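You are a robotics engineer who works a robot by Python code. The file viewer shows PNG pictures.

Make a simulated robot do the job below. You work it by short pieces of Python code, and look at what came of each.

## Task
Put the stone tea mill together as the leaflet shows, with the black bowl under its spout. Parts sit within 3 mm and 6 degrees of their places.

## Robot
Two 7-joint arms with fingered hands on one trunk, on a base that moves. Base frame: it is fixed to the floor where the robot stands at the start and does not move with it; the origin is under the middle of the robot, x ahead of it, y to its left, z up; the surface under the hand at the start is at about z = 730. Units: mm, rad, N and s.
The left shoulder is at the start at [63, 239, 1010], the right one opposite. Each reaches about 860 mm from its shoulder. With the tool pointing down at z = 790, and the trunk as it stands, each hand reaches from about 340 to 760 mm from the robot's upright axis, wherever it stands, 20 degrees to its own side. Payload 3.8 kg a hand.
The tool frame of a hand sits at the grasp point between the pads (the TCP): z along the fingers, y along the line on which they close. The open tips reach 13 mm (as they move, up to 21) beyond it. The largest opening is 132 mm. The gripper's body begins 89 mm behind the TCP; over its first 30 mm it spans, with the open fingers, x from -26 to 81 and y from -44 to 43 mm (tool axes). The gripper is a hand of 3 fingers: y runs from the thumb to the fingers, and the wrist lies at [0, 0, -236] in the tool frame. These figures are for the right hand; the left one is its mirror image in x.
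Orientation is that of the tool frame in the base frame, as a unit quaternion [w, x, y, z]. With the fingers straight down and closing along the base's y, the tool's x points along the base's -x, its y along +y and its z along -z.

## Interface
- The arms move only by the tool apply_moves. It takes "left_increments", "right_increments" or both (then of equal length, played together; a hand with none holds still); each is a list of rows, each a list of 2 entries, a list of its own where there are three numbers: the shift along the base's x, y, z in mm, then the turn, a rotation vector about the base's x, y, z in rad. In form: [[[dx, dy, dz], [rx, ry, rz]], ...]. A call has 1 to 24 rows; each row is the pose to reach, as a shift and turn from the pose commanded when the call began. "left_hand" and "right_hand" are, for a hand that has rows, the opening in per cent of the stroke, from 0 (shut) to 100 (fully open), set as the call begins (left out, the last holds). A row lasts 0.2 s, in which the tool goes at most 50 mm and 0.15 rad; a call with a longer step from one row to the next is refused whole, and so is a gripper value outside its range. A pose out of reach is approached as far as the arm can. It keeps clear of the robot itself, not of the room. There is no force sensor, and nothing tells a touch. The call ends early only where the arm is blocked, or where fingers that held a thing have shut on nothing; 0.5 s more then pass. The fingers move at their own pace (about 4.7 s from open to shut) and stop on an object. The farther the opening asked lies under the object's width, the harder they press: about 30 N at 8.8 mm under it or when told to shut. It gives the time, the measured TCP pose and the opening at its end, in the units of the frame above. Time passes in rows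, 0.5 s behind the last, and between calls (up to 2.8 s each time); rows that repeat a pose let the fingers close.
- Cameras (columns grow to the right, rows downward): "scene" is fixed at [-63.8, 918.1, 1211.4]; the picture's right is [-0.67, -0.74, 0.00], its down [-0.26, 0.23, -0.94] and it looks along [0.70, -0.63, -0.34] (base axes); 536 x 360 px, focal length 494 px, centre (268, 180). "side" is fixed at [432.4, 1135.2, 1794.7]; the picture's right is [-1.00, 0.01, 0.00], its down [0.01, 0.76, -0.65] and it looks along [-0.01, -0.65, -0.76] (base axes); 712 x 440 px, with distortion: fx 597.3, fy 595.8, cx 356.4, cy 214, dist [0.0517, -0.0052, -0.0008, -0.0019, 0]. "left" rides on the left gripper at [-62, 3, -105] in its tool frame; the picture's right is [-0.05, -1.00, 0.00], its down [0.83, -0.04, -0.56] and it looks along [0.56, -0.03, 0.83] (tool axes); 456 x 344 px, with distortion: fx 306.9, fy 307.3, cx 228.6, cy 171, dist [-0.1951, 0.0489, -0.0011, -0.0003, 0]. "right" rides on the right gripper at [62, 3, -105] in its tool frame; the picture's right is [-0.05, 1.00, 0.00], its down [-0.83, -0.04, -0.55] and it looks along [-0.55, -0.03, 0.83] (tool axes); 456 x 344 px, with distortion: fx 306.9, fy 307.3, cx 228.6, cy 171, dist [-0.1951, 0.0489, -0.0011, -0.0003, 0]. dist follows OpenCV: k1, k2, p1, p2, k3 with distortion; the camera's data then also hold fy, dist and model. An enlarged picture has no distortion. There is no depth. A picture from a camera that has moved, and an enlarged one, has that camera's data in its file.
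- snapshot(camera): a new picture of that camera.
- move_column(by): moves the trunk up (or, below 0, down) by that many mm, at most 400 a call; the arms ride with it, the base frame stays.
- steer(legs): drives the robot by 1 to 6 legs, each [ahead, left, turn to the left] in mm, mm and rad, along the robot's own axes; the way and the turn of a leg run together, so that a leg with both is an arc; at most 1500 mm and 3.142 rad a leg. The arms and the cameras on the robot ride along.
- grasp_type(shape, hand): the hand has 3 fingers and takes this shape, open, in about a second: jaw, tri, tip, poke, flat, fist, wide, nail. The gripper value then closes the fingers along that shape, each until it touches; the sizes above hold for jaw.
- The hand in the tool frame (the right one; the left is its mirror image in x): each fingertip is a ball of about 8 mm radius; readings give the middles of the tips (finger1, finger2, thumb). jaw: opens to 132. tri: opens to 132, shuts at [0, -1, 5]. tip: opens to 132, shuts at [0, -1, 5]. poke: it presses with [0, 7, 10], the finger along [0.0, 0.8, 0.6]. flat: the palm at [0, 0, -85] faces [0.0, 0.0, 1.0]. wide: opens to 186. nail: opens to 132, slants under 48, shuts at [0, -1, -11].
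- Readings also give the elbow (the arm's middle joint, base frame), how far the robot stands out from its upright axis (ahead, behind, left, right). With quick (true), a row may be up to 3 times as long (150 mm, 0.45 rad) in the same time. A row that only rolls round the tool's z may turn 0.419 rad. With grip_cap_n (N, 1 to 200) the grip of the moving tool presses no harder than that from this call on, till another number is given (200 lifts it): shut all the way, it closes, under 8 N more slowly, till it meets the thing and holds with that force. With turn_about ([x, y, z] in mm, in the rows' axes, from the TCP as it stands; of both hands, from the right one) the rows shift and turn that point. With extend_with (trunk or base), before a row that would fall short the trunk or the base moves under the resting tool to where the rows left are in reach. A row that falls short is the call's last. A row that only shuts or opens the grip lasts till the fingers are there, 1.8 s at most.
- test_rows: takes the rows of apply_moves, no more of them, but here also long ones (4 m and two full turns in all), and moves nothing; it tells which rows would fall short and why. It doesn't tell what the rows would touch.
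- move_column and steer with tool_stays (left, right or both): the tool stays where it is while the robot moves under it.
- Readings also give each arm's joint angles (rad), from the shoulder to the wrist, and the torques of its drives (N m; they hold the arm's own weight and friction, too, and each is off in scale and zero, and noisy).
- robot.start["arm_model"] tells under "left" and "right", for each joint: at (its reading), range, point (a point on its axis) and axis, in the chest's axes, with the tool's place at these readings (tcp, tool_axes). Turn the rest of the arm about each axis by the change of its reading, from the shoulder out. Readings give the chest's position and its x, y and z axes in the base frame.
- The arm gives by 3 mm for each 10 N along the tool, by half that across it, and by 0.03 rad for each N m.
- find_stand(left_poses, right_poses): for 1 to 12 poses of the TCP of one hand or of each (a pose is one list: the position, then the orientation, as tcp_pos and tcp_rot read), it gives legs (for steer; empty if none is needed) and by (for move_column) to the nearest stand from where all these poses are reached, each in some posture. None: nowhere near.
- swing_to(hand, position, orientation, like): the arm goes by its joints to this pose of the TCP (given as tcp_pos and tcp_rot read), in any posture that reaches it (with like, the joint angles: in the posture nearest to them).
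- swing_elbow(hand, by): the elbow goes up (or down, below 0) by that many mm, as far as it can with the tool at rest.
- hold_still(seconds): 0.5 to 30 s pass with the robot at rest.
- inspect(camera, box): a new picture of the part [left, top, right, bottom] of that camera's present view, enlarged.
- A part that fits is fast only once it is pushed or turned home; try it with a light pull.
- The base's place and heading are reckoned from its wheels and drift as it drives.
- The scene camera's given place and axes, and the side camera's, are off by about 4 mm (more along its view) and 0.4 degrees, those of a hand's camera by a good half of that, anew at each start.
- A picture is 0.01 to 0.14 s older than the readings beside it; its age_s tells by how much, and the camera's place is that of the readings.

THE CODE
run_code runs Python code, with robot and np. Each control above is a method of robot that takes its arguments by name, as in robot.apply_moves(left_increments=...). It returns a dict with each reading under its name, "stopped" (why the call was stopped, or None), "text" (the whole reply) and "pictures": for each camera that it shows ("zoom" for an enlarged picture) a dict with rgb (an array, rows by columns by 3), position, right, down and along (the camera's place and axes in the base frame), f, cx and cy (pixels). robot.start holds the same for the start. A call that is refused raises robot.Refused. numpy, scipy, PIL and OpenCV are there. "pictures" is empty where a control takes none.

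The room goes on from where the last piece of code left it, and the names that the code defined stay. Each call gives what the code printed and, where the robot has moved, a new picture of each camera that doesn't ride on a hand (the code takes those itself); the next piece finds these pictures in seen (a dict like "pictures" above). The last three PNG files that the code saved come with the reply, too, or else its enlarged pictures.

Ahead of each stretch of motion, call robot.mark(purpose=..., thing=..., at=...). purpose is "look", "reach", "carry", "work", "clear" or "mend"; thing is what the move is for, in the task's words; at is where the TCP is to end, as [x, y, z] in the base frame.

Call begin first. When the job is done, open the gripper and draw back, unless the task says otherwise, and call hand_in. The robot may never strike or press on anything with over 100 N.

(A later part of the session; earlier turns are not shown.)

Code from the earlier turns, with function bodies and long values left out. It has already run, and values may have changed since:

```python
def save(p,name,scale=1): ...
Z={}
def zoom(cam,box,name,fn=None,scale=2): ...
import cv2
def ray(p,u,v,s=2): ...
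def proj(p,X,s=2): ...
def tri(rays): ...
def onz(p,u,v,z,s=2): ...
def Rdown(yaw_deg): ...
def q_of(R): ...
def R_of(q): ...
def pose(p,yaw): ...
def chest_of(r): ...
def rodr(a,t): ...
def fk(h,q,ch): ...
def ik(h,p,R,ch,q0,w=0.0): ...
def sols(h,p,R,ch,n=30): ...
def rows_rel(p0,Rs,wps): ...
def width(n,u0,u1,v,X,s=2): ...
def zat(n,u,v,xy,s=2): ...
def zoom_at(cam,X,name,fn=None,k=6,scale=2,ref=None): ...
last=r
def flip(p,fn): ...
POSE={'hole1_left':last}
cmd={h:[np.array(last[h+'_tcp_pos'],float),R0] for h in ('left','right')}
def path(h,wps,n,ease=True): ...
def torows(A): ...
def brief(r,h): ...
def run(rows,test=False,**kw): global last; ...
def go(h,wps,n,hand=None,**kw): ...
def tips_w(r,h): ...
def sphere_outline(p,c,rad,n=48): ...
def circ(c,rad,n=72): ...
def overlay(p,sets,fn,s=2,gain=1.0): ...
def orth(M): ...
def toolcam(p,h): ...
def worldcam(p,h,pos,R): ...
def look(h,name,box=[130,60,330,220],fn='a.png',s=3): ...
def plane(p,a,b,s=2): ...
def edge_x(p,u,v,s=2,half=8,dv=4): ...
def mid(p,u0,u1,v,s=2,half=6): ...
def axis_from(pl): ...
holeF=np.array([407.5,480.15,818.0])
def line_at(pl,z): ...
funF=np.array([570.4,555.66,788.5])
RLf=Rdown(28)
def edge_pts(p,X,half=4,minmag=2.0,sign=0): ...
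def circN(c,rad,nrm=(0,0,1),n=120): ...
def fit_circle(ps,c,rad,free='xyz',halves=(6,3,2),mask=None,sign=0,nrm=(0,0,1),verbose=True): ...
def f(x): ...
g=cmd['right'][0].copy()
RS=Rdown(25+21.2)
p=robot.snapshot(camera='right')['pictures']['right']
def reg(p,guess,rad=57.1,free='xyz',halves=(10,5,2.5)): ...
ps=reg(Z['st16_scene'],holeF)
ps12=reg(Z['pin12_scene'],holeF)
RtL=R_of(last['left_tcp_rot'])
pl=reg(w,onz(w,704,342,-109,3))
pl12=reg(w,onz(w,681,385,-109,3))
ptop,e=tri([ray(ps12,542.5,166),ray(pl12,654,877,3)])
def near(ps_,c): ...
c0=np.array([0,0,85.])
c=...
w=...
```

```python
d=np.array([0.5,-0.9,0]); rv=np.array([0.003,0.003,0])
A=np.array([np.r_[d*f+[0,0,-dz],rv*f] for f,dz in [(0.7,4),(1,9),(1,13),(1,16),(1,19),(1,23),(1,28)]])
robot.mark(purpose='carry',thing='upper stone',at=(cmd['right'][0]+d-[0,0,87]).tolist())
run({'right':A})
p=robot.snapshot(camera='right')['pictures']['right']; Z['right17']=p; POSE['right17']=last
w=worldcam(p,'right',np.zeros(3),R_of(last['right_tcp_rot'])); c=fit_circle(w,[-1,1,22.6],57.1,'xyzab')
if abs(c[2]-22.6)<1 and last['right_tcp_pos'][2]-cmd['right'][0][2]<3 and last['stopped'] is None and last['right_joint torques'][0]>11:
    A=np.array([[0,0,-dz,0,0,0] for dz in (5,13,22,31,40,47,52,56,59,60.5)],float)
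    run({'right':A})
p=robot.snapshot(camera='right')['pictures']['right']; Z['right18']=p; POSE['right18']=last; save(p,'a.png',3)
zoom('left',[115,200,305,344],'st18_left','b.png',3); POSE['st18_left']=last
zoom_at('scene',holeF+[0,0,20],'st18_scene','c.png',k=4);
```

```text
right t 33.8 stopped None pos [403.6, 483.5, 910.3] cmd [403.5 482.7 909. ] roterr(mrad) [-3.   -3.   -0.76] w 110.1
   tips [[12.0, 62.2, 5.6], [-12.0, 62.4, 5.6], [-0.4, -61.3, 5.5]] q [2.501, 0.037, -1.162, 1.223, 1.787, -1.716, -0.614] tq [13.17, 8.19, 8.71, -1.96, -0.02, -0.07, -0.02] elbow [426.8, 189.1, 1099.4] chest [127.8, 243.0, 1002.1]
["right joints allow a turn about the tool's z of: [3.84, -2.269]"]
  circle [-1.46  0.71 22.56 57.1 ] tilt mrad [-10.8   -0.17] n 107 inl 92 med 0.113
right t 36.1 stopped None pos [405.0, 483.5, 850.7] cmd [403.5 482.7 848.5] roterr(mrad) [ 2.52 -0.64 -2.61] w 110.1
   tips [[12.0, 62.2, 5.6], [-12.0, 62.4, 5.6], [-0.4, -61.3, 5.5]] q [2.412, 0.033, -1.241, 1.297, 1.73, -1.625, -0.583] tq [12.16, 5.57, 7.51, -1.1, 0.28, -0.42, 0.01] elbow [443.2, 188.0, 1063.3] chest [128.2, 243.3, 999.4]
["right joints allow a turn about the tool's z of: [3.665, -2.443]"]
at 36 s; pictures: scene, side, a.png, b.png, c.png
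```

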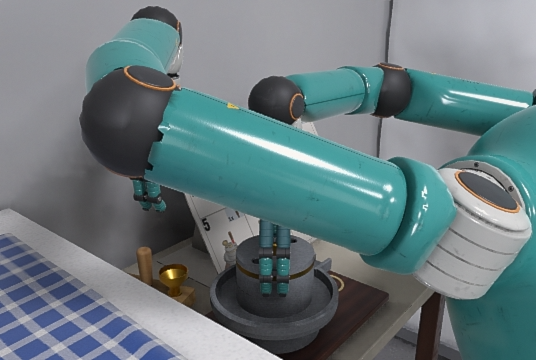

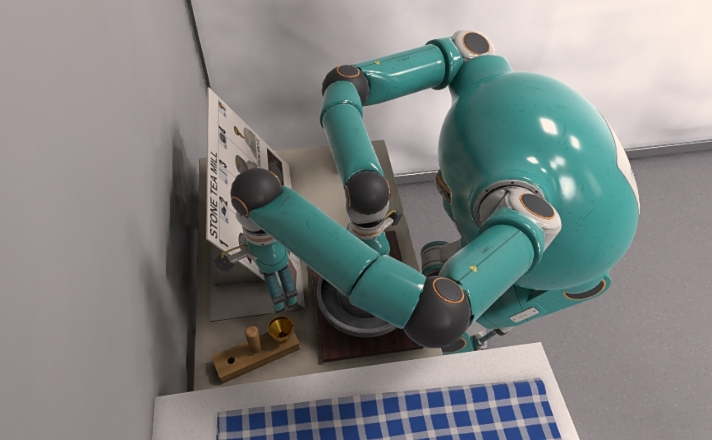

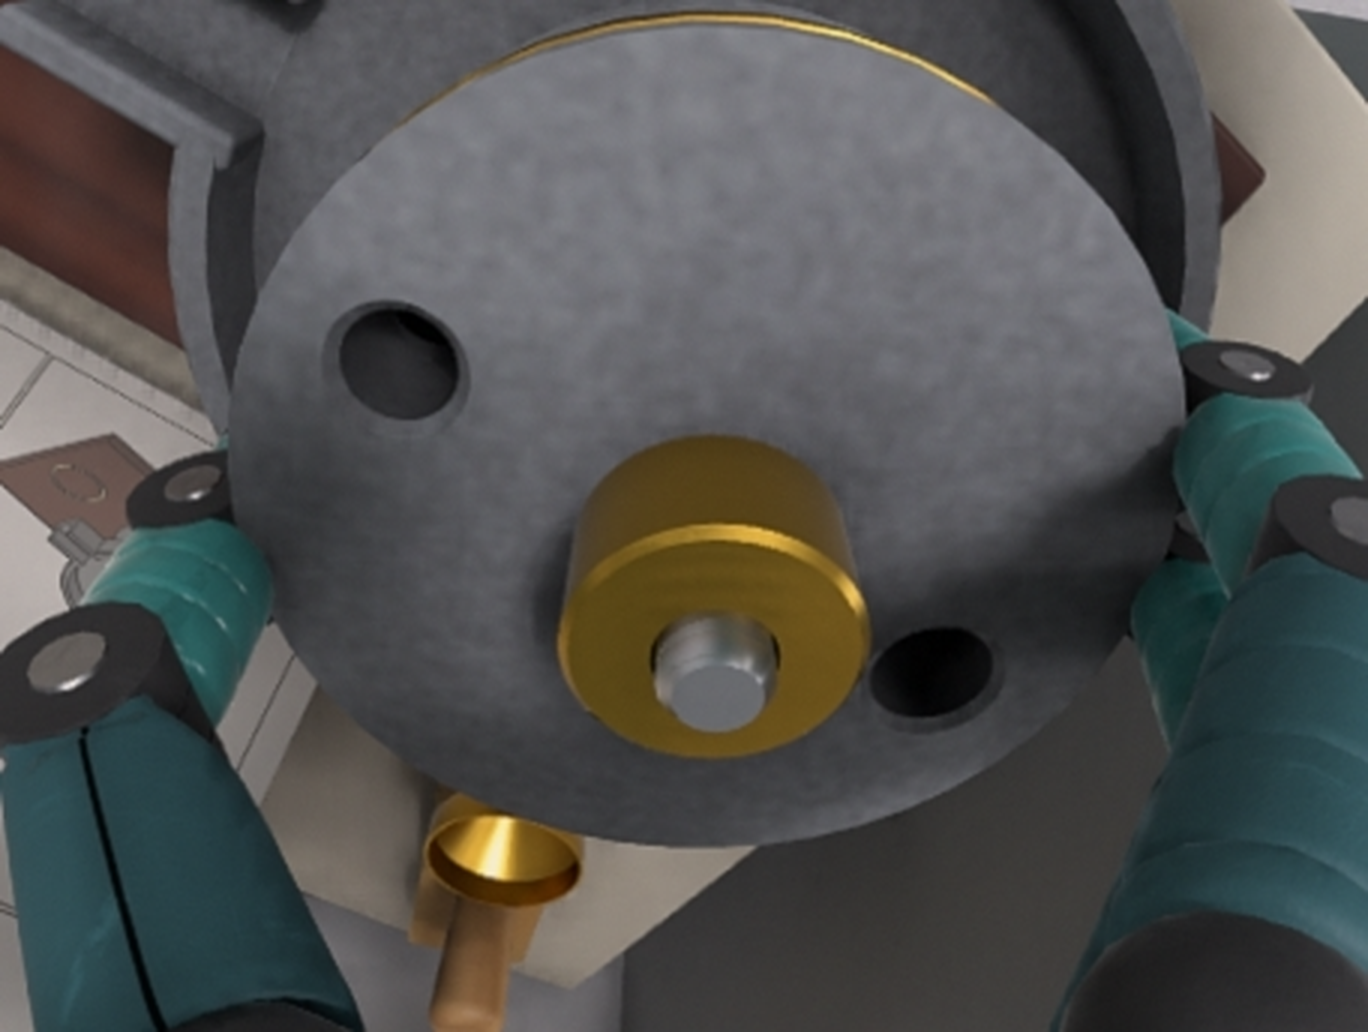

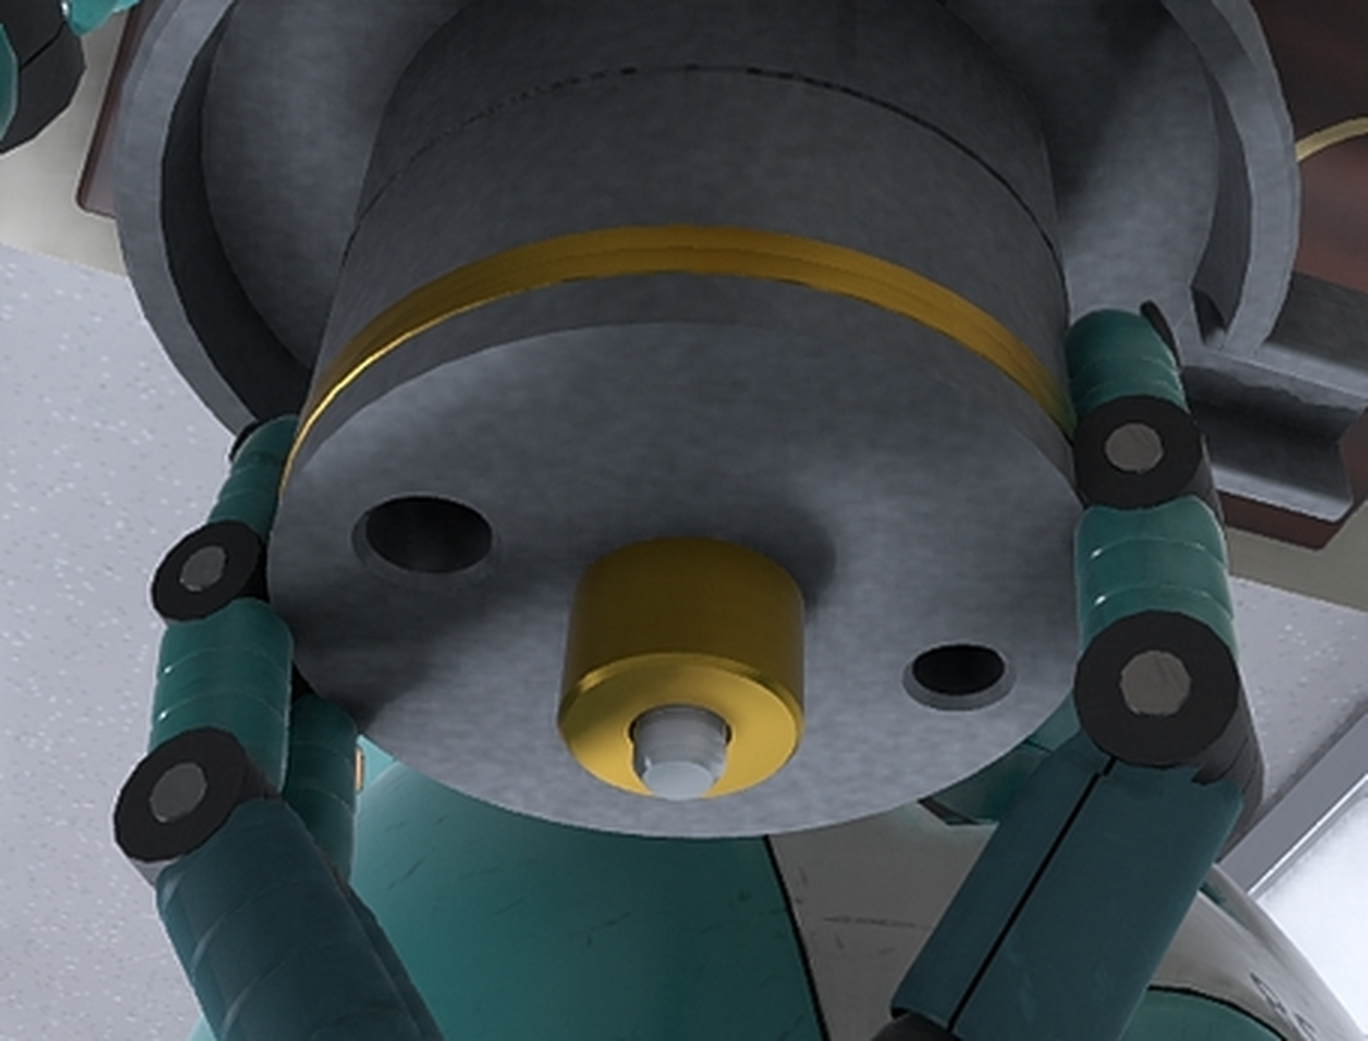

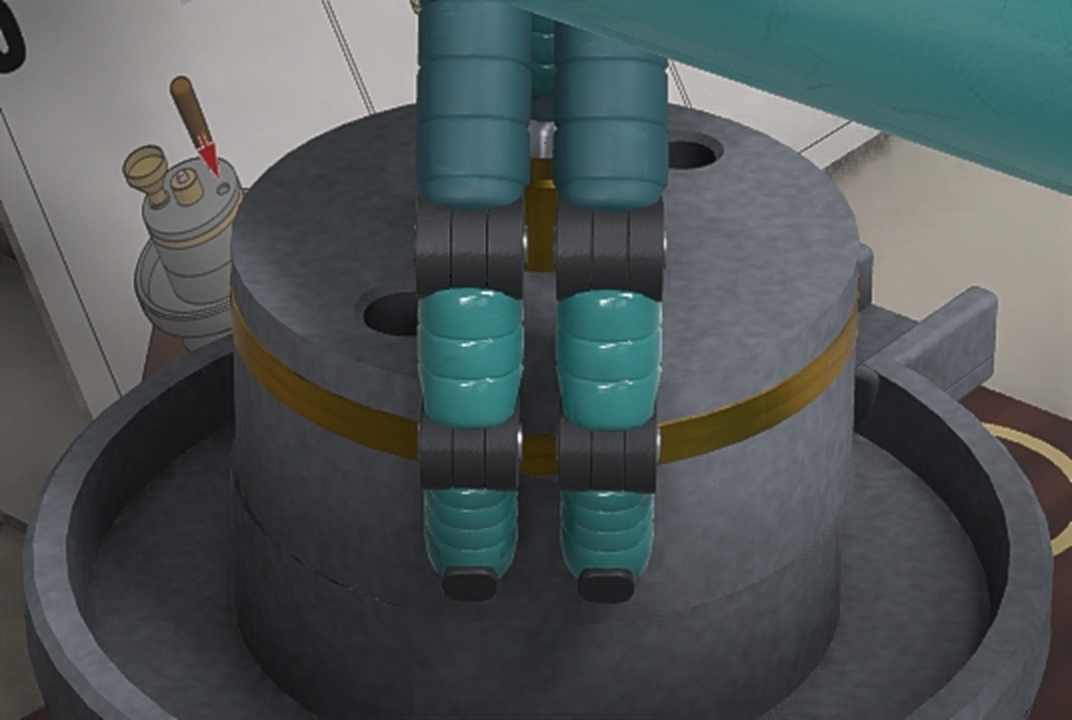

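```python
w=worldcam(Z['st18_left'],'left',np.zeros(3),RtL); w['position']=pl['position'].copy()
top=fit_circle(w,[0,0,46],57.1,'xyz',(6,3,2))
b=fit_circle(w,onz(w,428,535,top[2]-1.5,3),8.3,'xyr',(3,2),sign=1); sm=fit_circle(w,onz(w,959,671,top[2]-1.5,3),6.5,'xyr',(3,2),sign=1)
print('angle',np.degrees(np.arctan2(*(b-sm)[[1,0]])))
w12=worldcam(Z['ring12_left'],'left',np.zeros(3),RtL); w12['position']=pl12['position'].copy()
wf=worldcam(Z['left12'],'left',np.zeros(3),RtL); wf['position']=pl12['position'].copy()
sc=dict(Z['ring0_scene']); sc['position']=ps['position'].copy()
sd0=reg(Z['hole0_side'],holeF); sd=dict(Z['ring0_side']); sd['position']=sd0['position'].copy()
bs=dict(Z['base_side']); bs['position']=sd0['position'].copy()
c0,e=tri([ray(wf,952,695,3),ray(bs,636,188)]); print(c0,e)
def gold(pp):
    def m(j,uv):
        im=pp[j]['rgb'].astype(float); gm=((im[...,0]>120)&(im[...,0]-im[...,2]>35)&(im[...,1]>0.75*im[...,0])).astype(np.uint8)
        gm=cv2.dilate(gm,np.ones((5,5),np.uint8)); H,W=gm.shape
        return gm[np.clip(uv[:,1].astype(int),0,H-1),np.clip(uv[:,0].astype(int),0,W-1)]>0
    return m
pp=[w12,sc,sd]
ring=fit_circle(pp,c0,31,'xyzr',(10,5,3),mask=gold(pp),sign=-1)
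ringi=fit_circle(pp,ring[:3],ring[3]-4,'xyzr',(6,3),mask=gold(pp),sign=1)
print('ring dir',np.degrees(np.arctan2(-ring[1],-ring[0])),np.linalg.norm(ring[:2]))
for p,fn in zip(pp,('a.png','b.png','c.png')): overlay(p,[circ(ring[:3],ring[3]),circ(ringi[:3],ringi[3])],fn,2)
```

```text
circle [-1.04 -0.34 45.92 57.1 ] tilt mrad [0. 0.] n 101 inl 91 med 0.098
  circle [-6.23 36.3  44.42  8.33] tilt mrad [0. 0.] n 117 inl 109 med 0.071
  circle [  4.55 -40.98  44.42   6.38] tilt mrad [0. 0.] n 120 inl 102 med 0.103
angle 97.9473032361205
  circle [407.83 482.47 819.87  57.1 ] tilt mrad [0. 0.] n 120 inl 120 med 0.056
[  20.48 -150.68  -87.26] [0.87 0.87]
  circle [  20.8  -143.97  -79.94   31.15] tilt mrad [0. 0.] n 167 inl 148 med 0.084
  circle [  20.81 -143.9   -79.9    27.  ] tilt mrad [0. 0.] n 153 inl 136 med 0.111
ring dir 98.22098556258061 145.46162605963684
at 36 s; pictures: a.png, b.png, c.png
```

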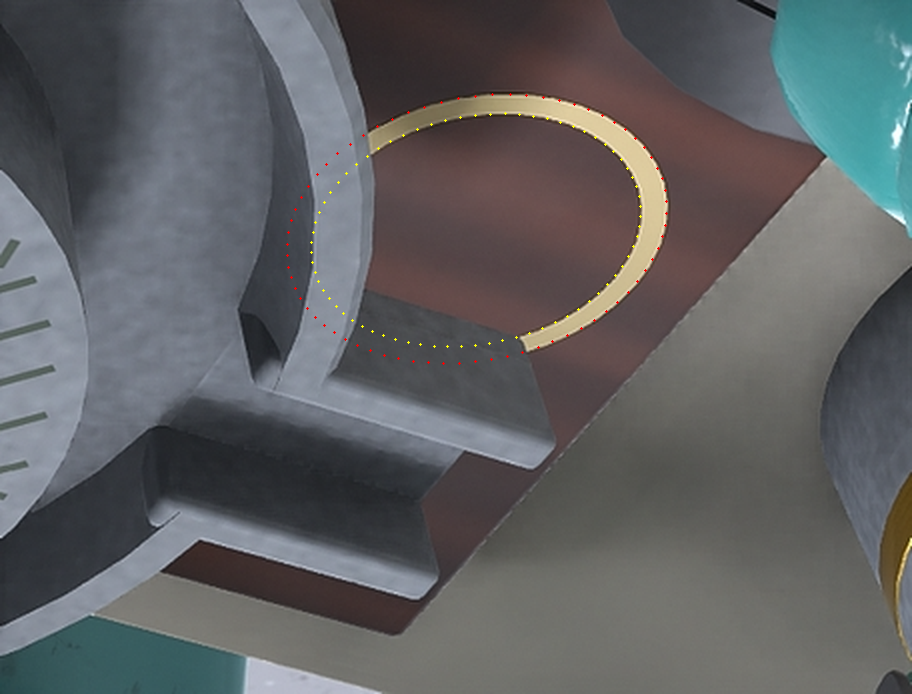

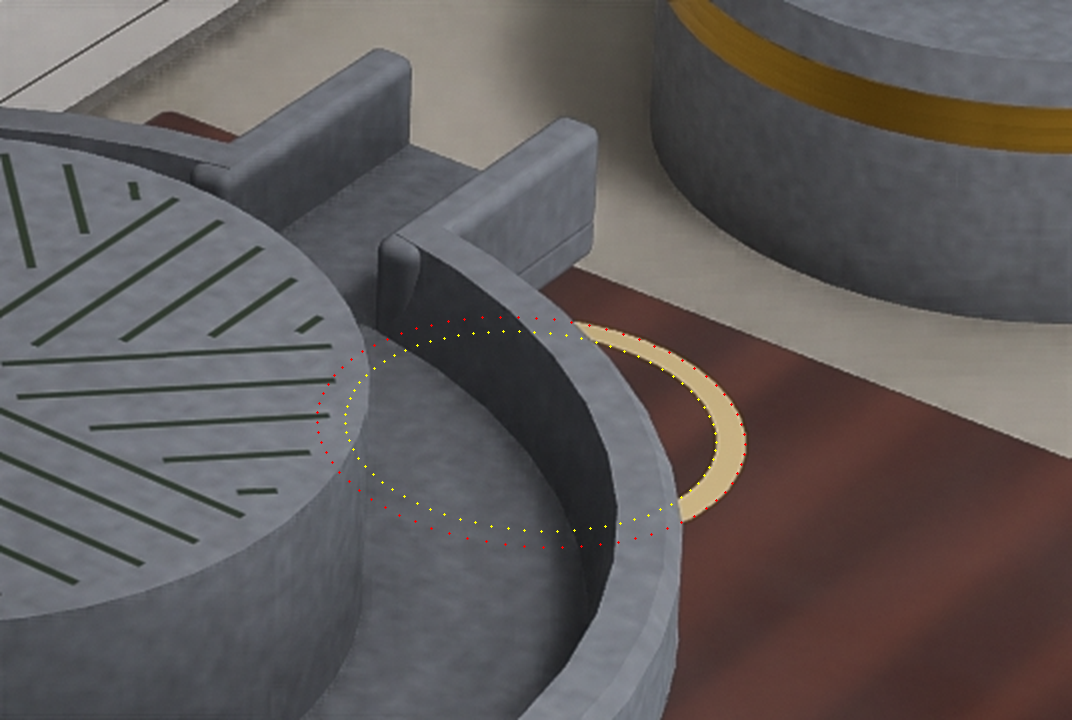

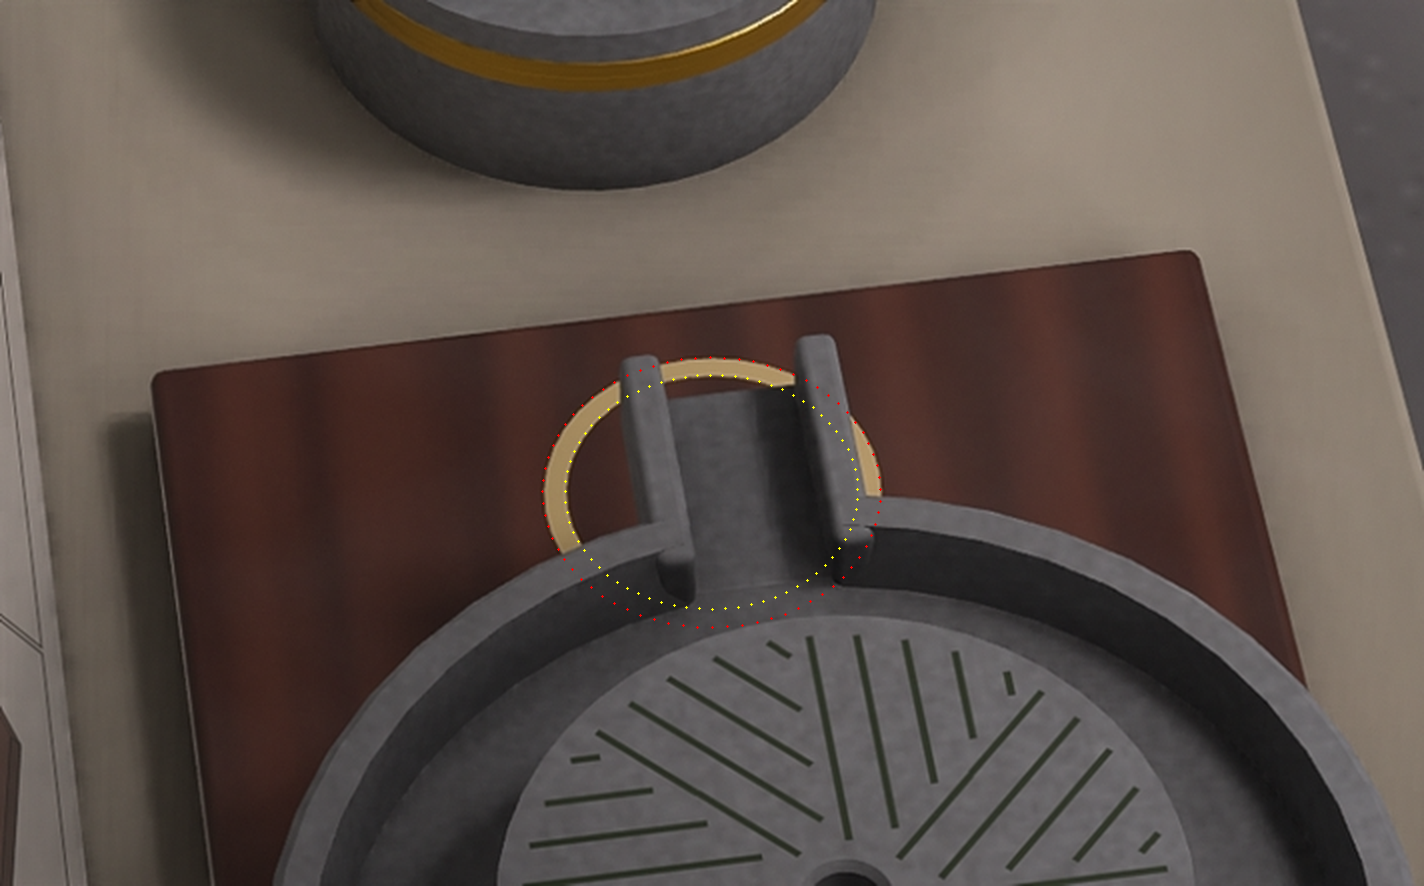

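```python
p=zoom('left',[170,20,290,110],'fun18_left'); RtL=R_of(last['left_tcp_rot'])
w=worldcam(p,'left',np.zeros(3),RtL); wfull=worldcam(Z['left12'],'left',np.zeros(3),RtL)
fr=fit_circle(w,onz(wfull,688,190,-138,3),24,'xyz',(12,5,2),sign=-1)
print('F-based',funF-holeF+[-160.6,-74.5,-106])
print(tri([ray(w,*proj(w,fr[:3],1)[0],1),(funF-holeF+[-160.6,-74.5,-106],np.array([0,0,1.]))]))
robot.mark(purpose='clear',thing='upper stone',at=(cmd['right'][0]+[0,0,70]).tolist())
run({'right':np.array([[0,0,1.5,0,0,0]],float)},right_hand=100)
g=cmd['right'][0].copy(); RB=Rdown(98.2)
AR=path('right',[(g+[0,0,45],None),(g+[4,-30,78],Rdown(48)),([425,280,905],Rdown(70)),([432,90,835],Rdown(95)),([432.5,56.5,803],RB)],20)
fg=cmd['left'][0]+fr[:3]-RLf.apply([0,0.65,0])
AL=path('left',[(fg+[0,0,22],RLf)],20)
print(fg)
if last['right_gripper_width']>128 and run({'left':AL,'right':AR},test=True):
    robot.mark(purpose='reach',thing='funnel',at=(fg-[0,0,1]).tolist())
    run({'left':AL,'right':AR})
look('left','g19_left',[110,40,350,220])
zoom_at('scene',funF,'fun19_scene','b.png')
p=robot.snapshot(camera='right')['pictures']['right']; Z['right19']=p; POSE['right19']=last; save(p,'c.png',3)
```

```text
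circle [   0.73    1.32 -135.34   24.  ] tilt mrad [0. 0.] n 120 inl 120 med 0.02
F-based [   2.3     1.01 -135.5 ]
(array([   2.02,    1.47, -130.77]), array([0.54, 0.54]))
right t 36.7 stopped None pos [404.7, 483.0, 850.8] cmd [403.5 482.7 850. ] roterr(mrad) [ 2.52 -0.64 -2.61] w 112.6
   tips [[12.4, 65.3, 5.3], [-12.6, 65.9, 4.5], [-0.7, -66.0, 3.9]] q [2.412, 0.033, -1.241, 1.297, 1.728, -1.628, -0.583] tq [11.1, 4.3, 5.44, -0.73, 0.16, -0.26, 0.01] elbow [443.2, 188.0, 1063.3] chest [127.8, 243.0, 999.5]
["right joints allow a turn about the tool's z of: [3.665, -2.443]"]
[565.04 560.74 799.66]
at 37 s; pictures: scene, side, a.png, b.png, c.png
```

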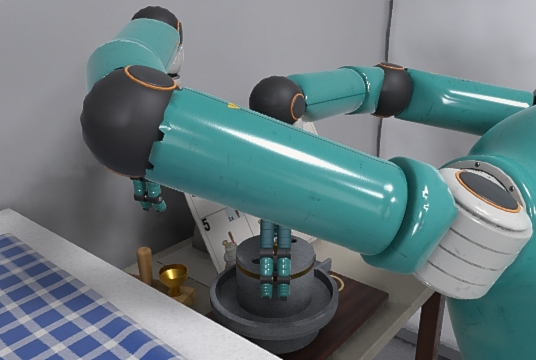

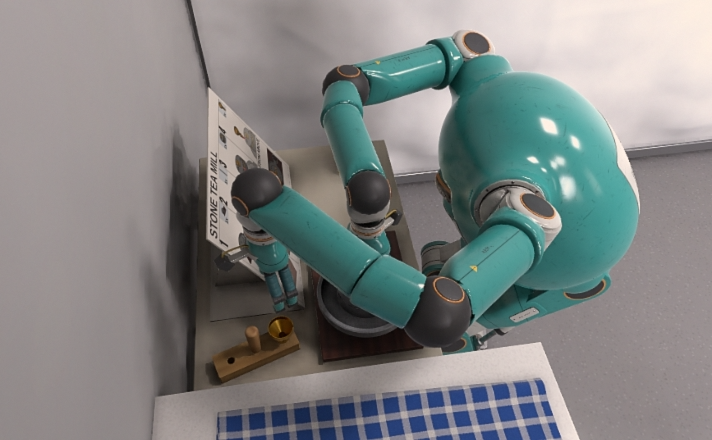

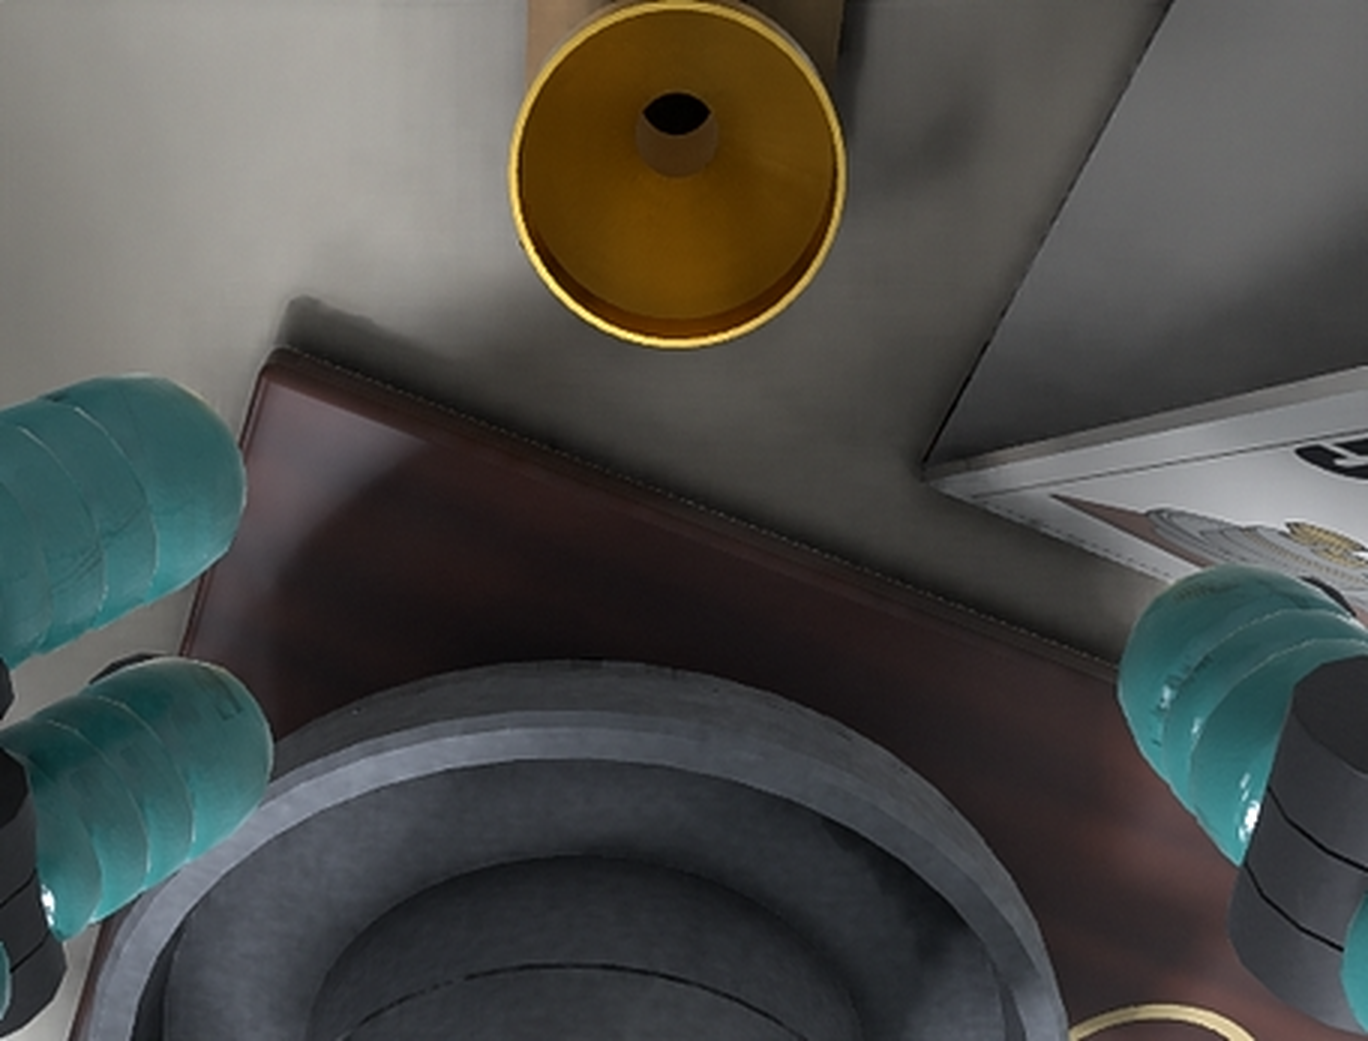

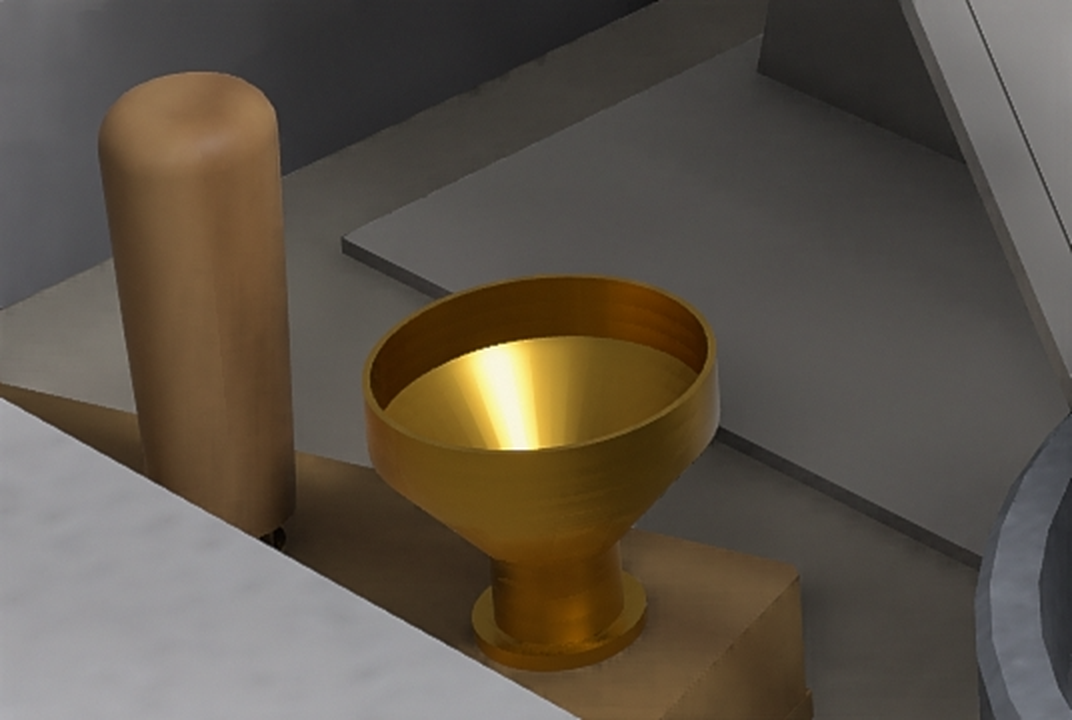

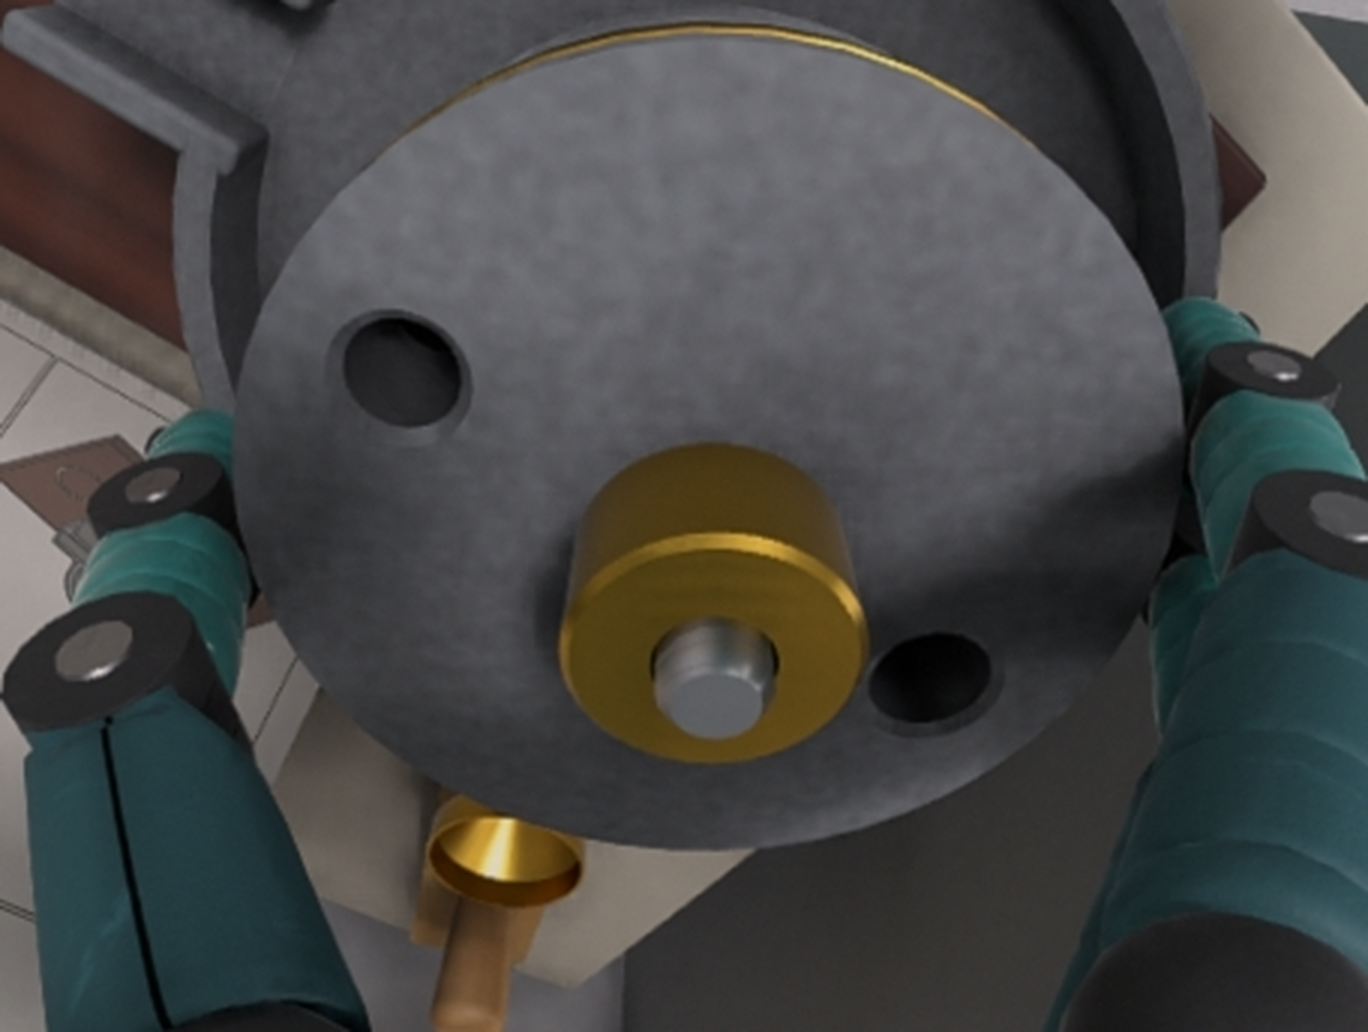

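```python
def onx(p,u,v,x,s):
    o,d=ray(p,u,v,s); return o+d*(x-o[0])/d[0]
pc=toolcam(Z['left12'],'left')
print('thumb',onx(pc,1340,675,-11,3),onx(pc,1101,492,-10,3)); print('finger',onx(pc,28,527,-23,3),onx(pc,230,361,-22,3))
pc=toolcam(Z['left2'],'left')
print('thumb34',onx(pc,843,435,-11,2),onx(pc,672,322,-10,2)); print('finger34',onx(pc,75,340,-23,2),onx(pc,225,237,-22,2))
wf=worldcam(Z['left12'],'left',np.zeros(3),RtL); wf['position']=pl12['position']+holeF
lb,e=tri([ray(wf,830,358,3),ray(Z['base_side'],268,613)]); print('leaflet foot',lb,e)
lt=np.array([682.7,497.7,988.9])
ed=np.array([56.7,-416.9,0]); ed/=np.linalg.norm(ed)
leaf=np.array([lb+(lt-lb)*a+ed*b for a in np.linspace(0,1,120) for b in np.linspace(0,100,30)])
handle=np.array([[620,578.9,z] for z in np.linspace(746,808,30)])
def seg(a,b,r,n=10): return [np.r_[np.array(a)+(np.array(b)-np.array(a))*t,r] for t in np.linspace(0,1,n)]
def handmodel(t=42,m=57,k=68):
    H=seg([0,-t,4],[0,-m,-14],9.5)+seg([0,-m,-14],[0,-k,-42],13)+seg([0,-k,-42],[0,-30,-88],12)
    for x in(-12,12): H+=seg([x,t,5],[x,m,-14],9.5)+seg([x,m,-14],[x,k,-42],13)+seg([x,k,-42],[x,30,-88],12)
    H+=seg([0,0,-125],[0,0,-230],46)+seg([-40,0,-118],[-68,0,-115],20)+seg([35,0,-100],[35,0,-135],17)
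    return np.array(H)
from scipy.spatial.distance import cdist
H=handmodel()
for yaw in (28,45,60,70,80,90):
    cl=[];ch_=[]
    for dz in range(0,140,10):
        X=Rdown(yaw).apply(H[:,:3])+funF+[0,0,dz]
        cl.append((cdist(X,leaf).min(1)-H[:,3]).min()); ch_.append((cdist(X,handle).min(1)-H[:,3]-12.5).min())
    print(yaw,round(min(cl),1),round(min(ch_),1))
```

```text
thumb [-11.   -59.41 -48.89] [-10.   -47.   -16.62]
finger [-23.    54.75 -50.2 ] [-22.    51.48 -17.08]
thumb34 [-11.   -52.57 -45.7 ] [-10.   -35.6  -15.64]
finger34 [-23.    48.55 -47.28] [-22.    39.89 -15.13]
leaflet foot [532.74 474.18 723.82] [0.86 0.86]
28 -2.6 39.9
45 6.7 34.6
60 19.0 24.2
70 28.8 16.9
80 39.6 8.3
90 42.0 -1.1
at 37 s; pictures: none, as the robot has not moved
```

```python
RLf=Rdown(66)
g=cmd['right'][0].copy()
AR=path('right',[(g+[0,0,45],None),(g+[4,-30,78],Rdown(48)),([425,280,905],Rdown(70)),([432,90,835],Rdown(95)),([432.5,56.5,803],RB)],20)
fg=cmd['left'][0]+[1.3,1.3,-135.3]-RLf.apply([0,0.65,0])
AL=path('left',[(fg+[0,0,90],Rdown(55)),(fg+[0,0,22],RLf)],20)
if run({'left':AL,'right':AR},test=True):
    robot.mark(purpose='reach',thing='funnel',at=(fg-[0,0,1]).tolist())
    run({'left':AL,'right':AR})
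look('left','g19_left',[110,40,350,220])
zoom_at('scene',funF,'fun19_scene','b.png')
p=robot.snapshot(camera='right')['pictures']['right']; Z['right19']=p; POSE['right19']=last; save(p,'c.png',3)
```

```text
every row is in reach
left t 42.1 stopped None pos [568.7, 560.3, 821.4] cmd [565.89 561.04 821.7 ] roterr(mrad) [ 1.68  1.09 -4.2 ] w 64.9
   tips [[-11.9, 40.4, 5.9], [11.7, 40.3, 4.9], [0.7, -42.0, 4.7]] q [-0.806, 2.257, 1.4, 1.751, -1.293, 1.421, 0.283] tq [12.02, -1.56, 7.7, -1.07, -0.11, 0.02, 0.04] elbow [322.6, 726.5, 1094.7] chest [127.5, 243.1, 1001.5]
right t 42.1 stopped None pos [433.0, 57.0, 802.5] cmd [432.5  56.5 803. ] roterr(mrad) [ 5.64  0.4  -3.02] w 131.7
   tips [[11.2, 74.2, 5.9], [-12.2, 73.6, 5.1], [-0.5, -74.8, 4.6]] q [1.78, 1.381, -0.984, 2.449, 1.71, -1.614, -1.777] tq [7.4, 2.81, 4.24, -1.39, -0.04, -0.04, -0.12] elbow [383.2, -234.9, 1018.9] chest [127.5, 243.1, 1001.5]
["left joints allow a turn about the tool's z of: [3.316, -2.618]", "right joints allow a turn about the tool's z of: [4.712, -1.222]"]
at 42 s; pictures: scene, side, a.png, b.png, c.png
```

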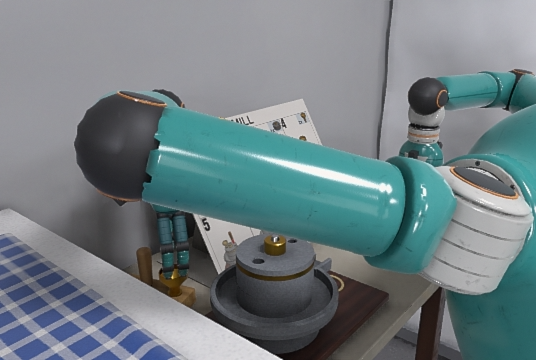

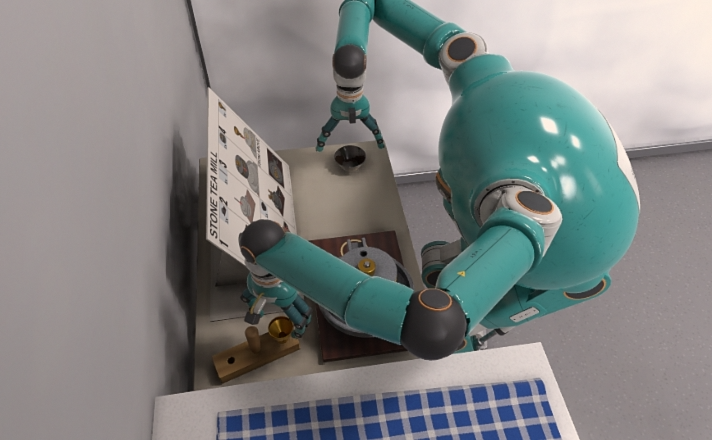

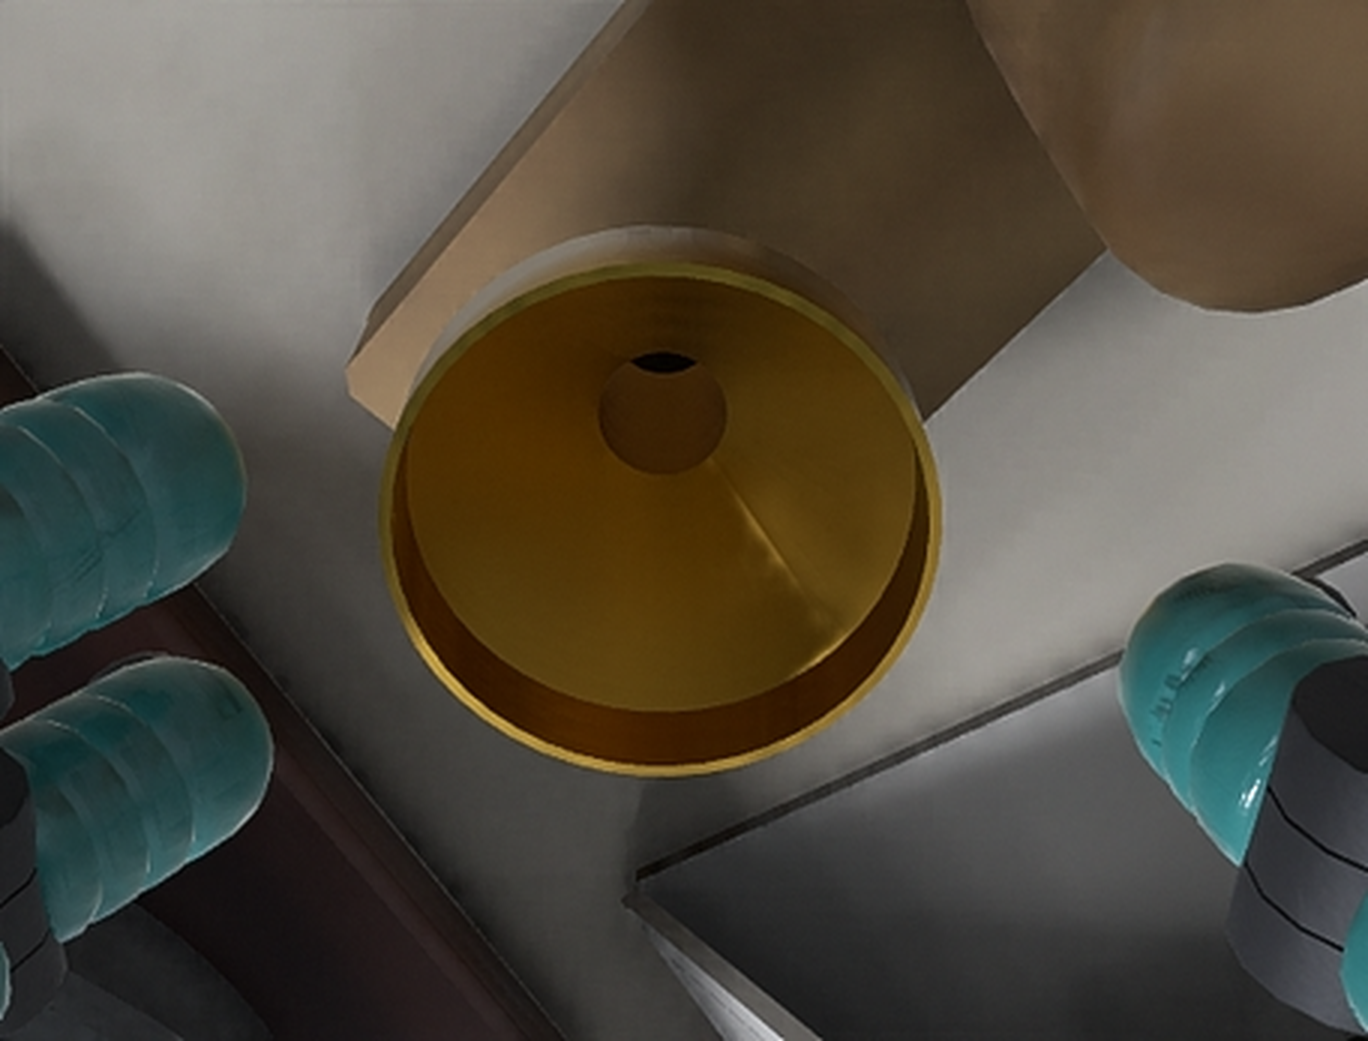

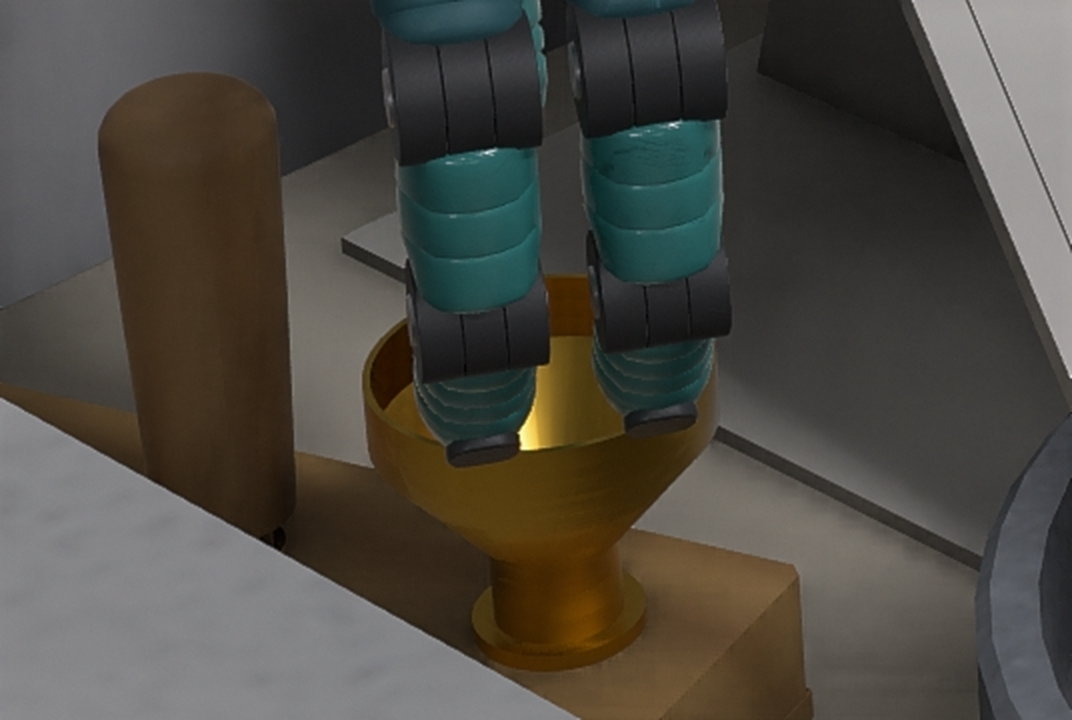

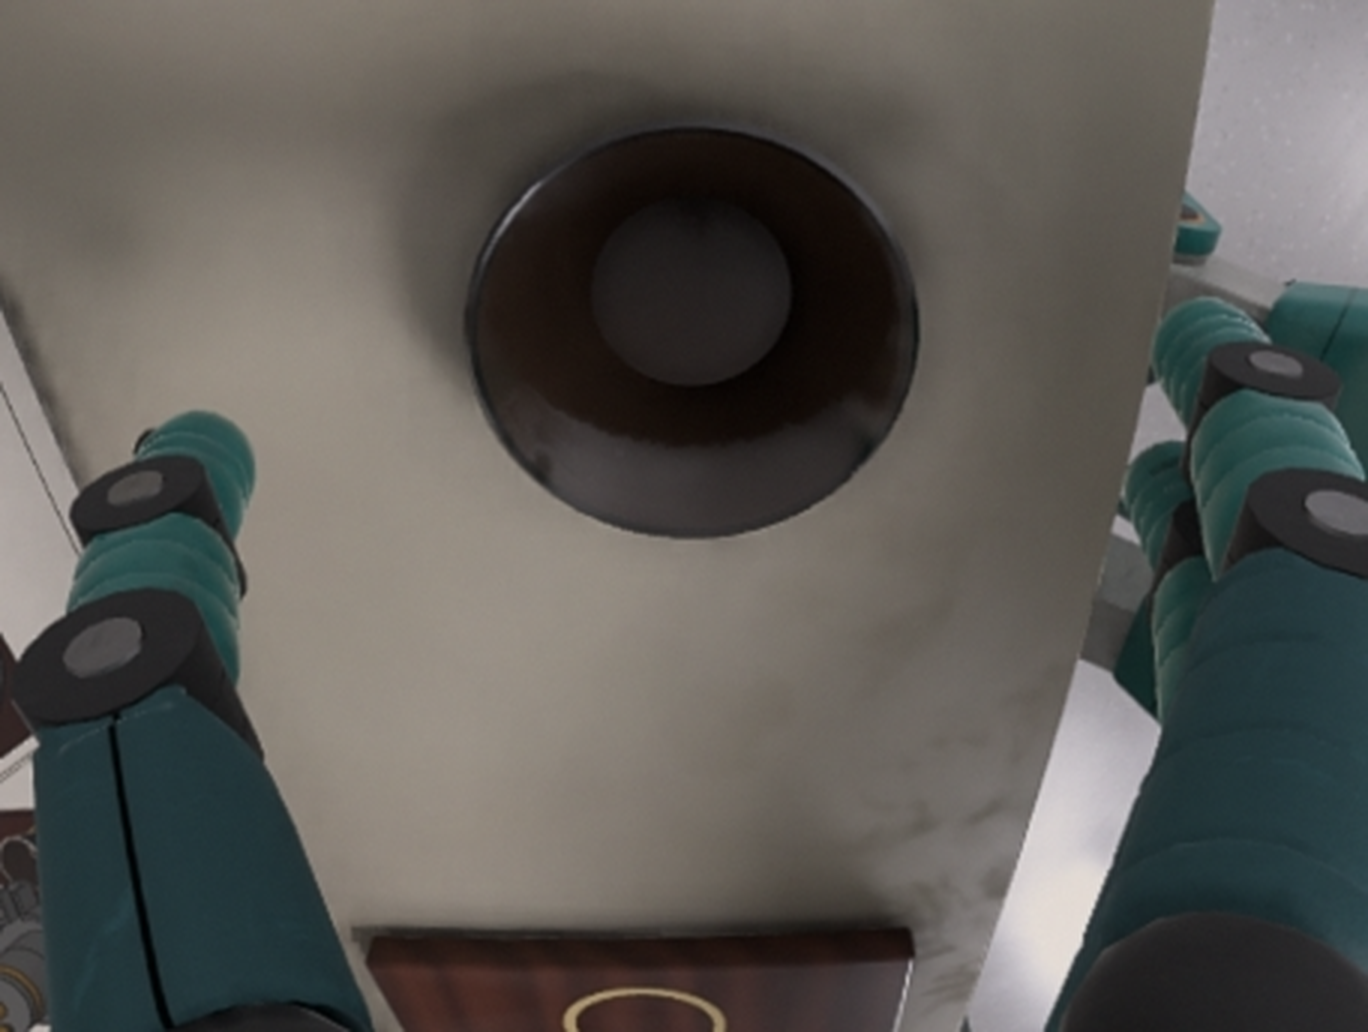

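```python
RtL=R_of(last['left_tcp_rot']); w=worldcam(Z['g19_left'],'left',np.zeros(3),RtL)
fr=fit_circle(w,onz(w,660,530,-22,3),24,'xyz',(8,3,1.5))
print('tool',RtL.inv().apply(fr[:3]))
fs=fit_circle([Z['rack_side'],Z['rack_scene']],funF,24,'xyzr',(4,2))
fs=fit_circle([Z['rack_side']],funF,24,'xyr',(4,2))
p=zoom_at('side',funF+[0,0,15],'fun19_side','b.png')
overlay(w,[circ(fr[:3],24),circ(fr[:3]-[0,0,9],24)],'a.png',3)
```

```text
circle [ -2.36   1.01 -24.87  24.  ] tilt mrad [0. 0.] n 99 inl 89 med 0.096
tool [ 0.07  2.52 24.88]
  circle [570.05 555.97 789.28  23.53] tilt mrad [0. 0.] n 219 inl 128 med 0.22
  circle [570.54 556.65 788.5   23.57] tilt mrad [0. 0.] n 107 inl 82 med 0.149
at 42 s; pictures: b.png, a.png
```

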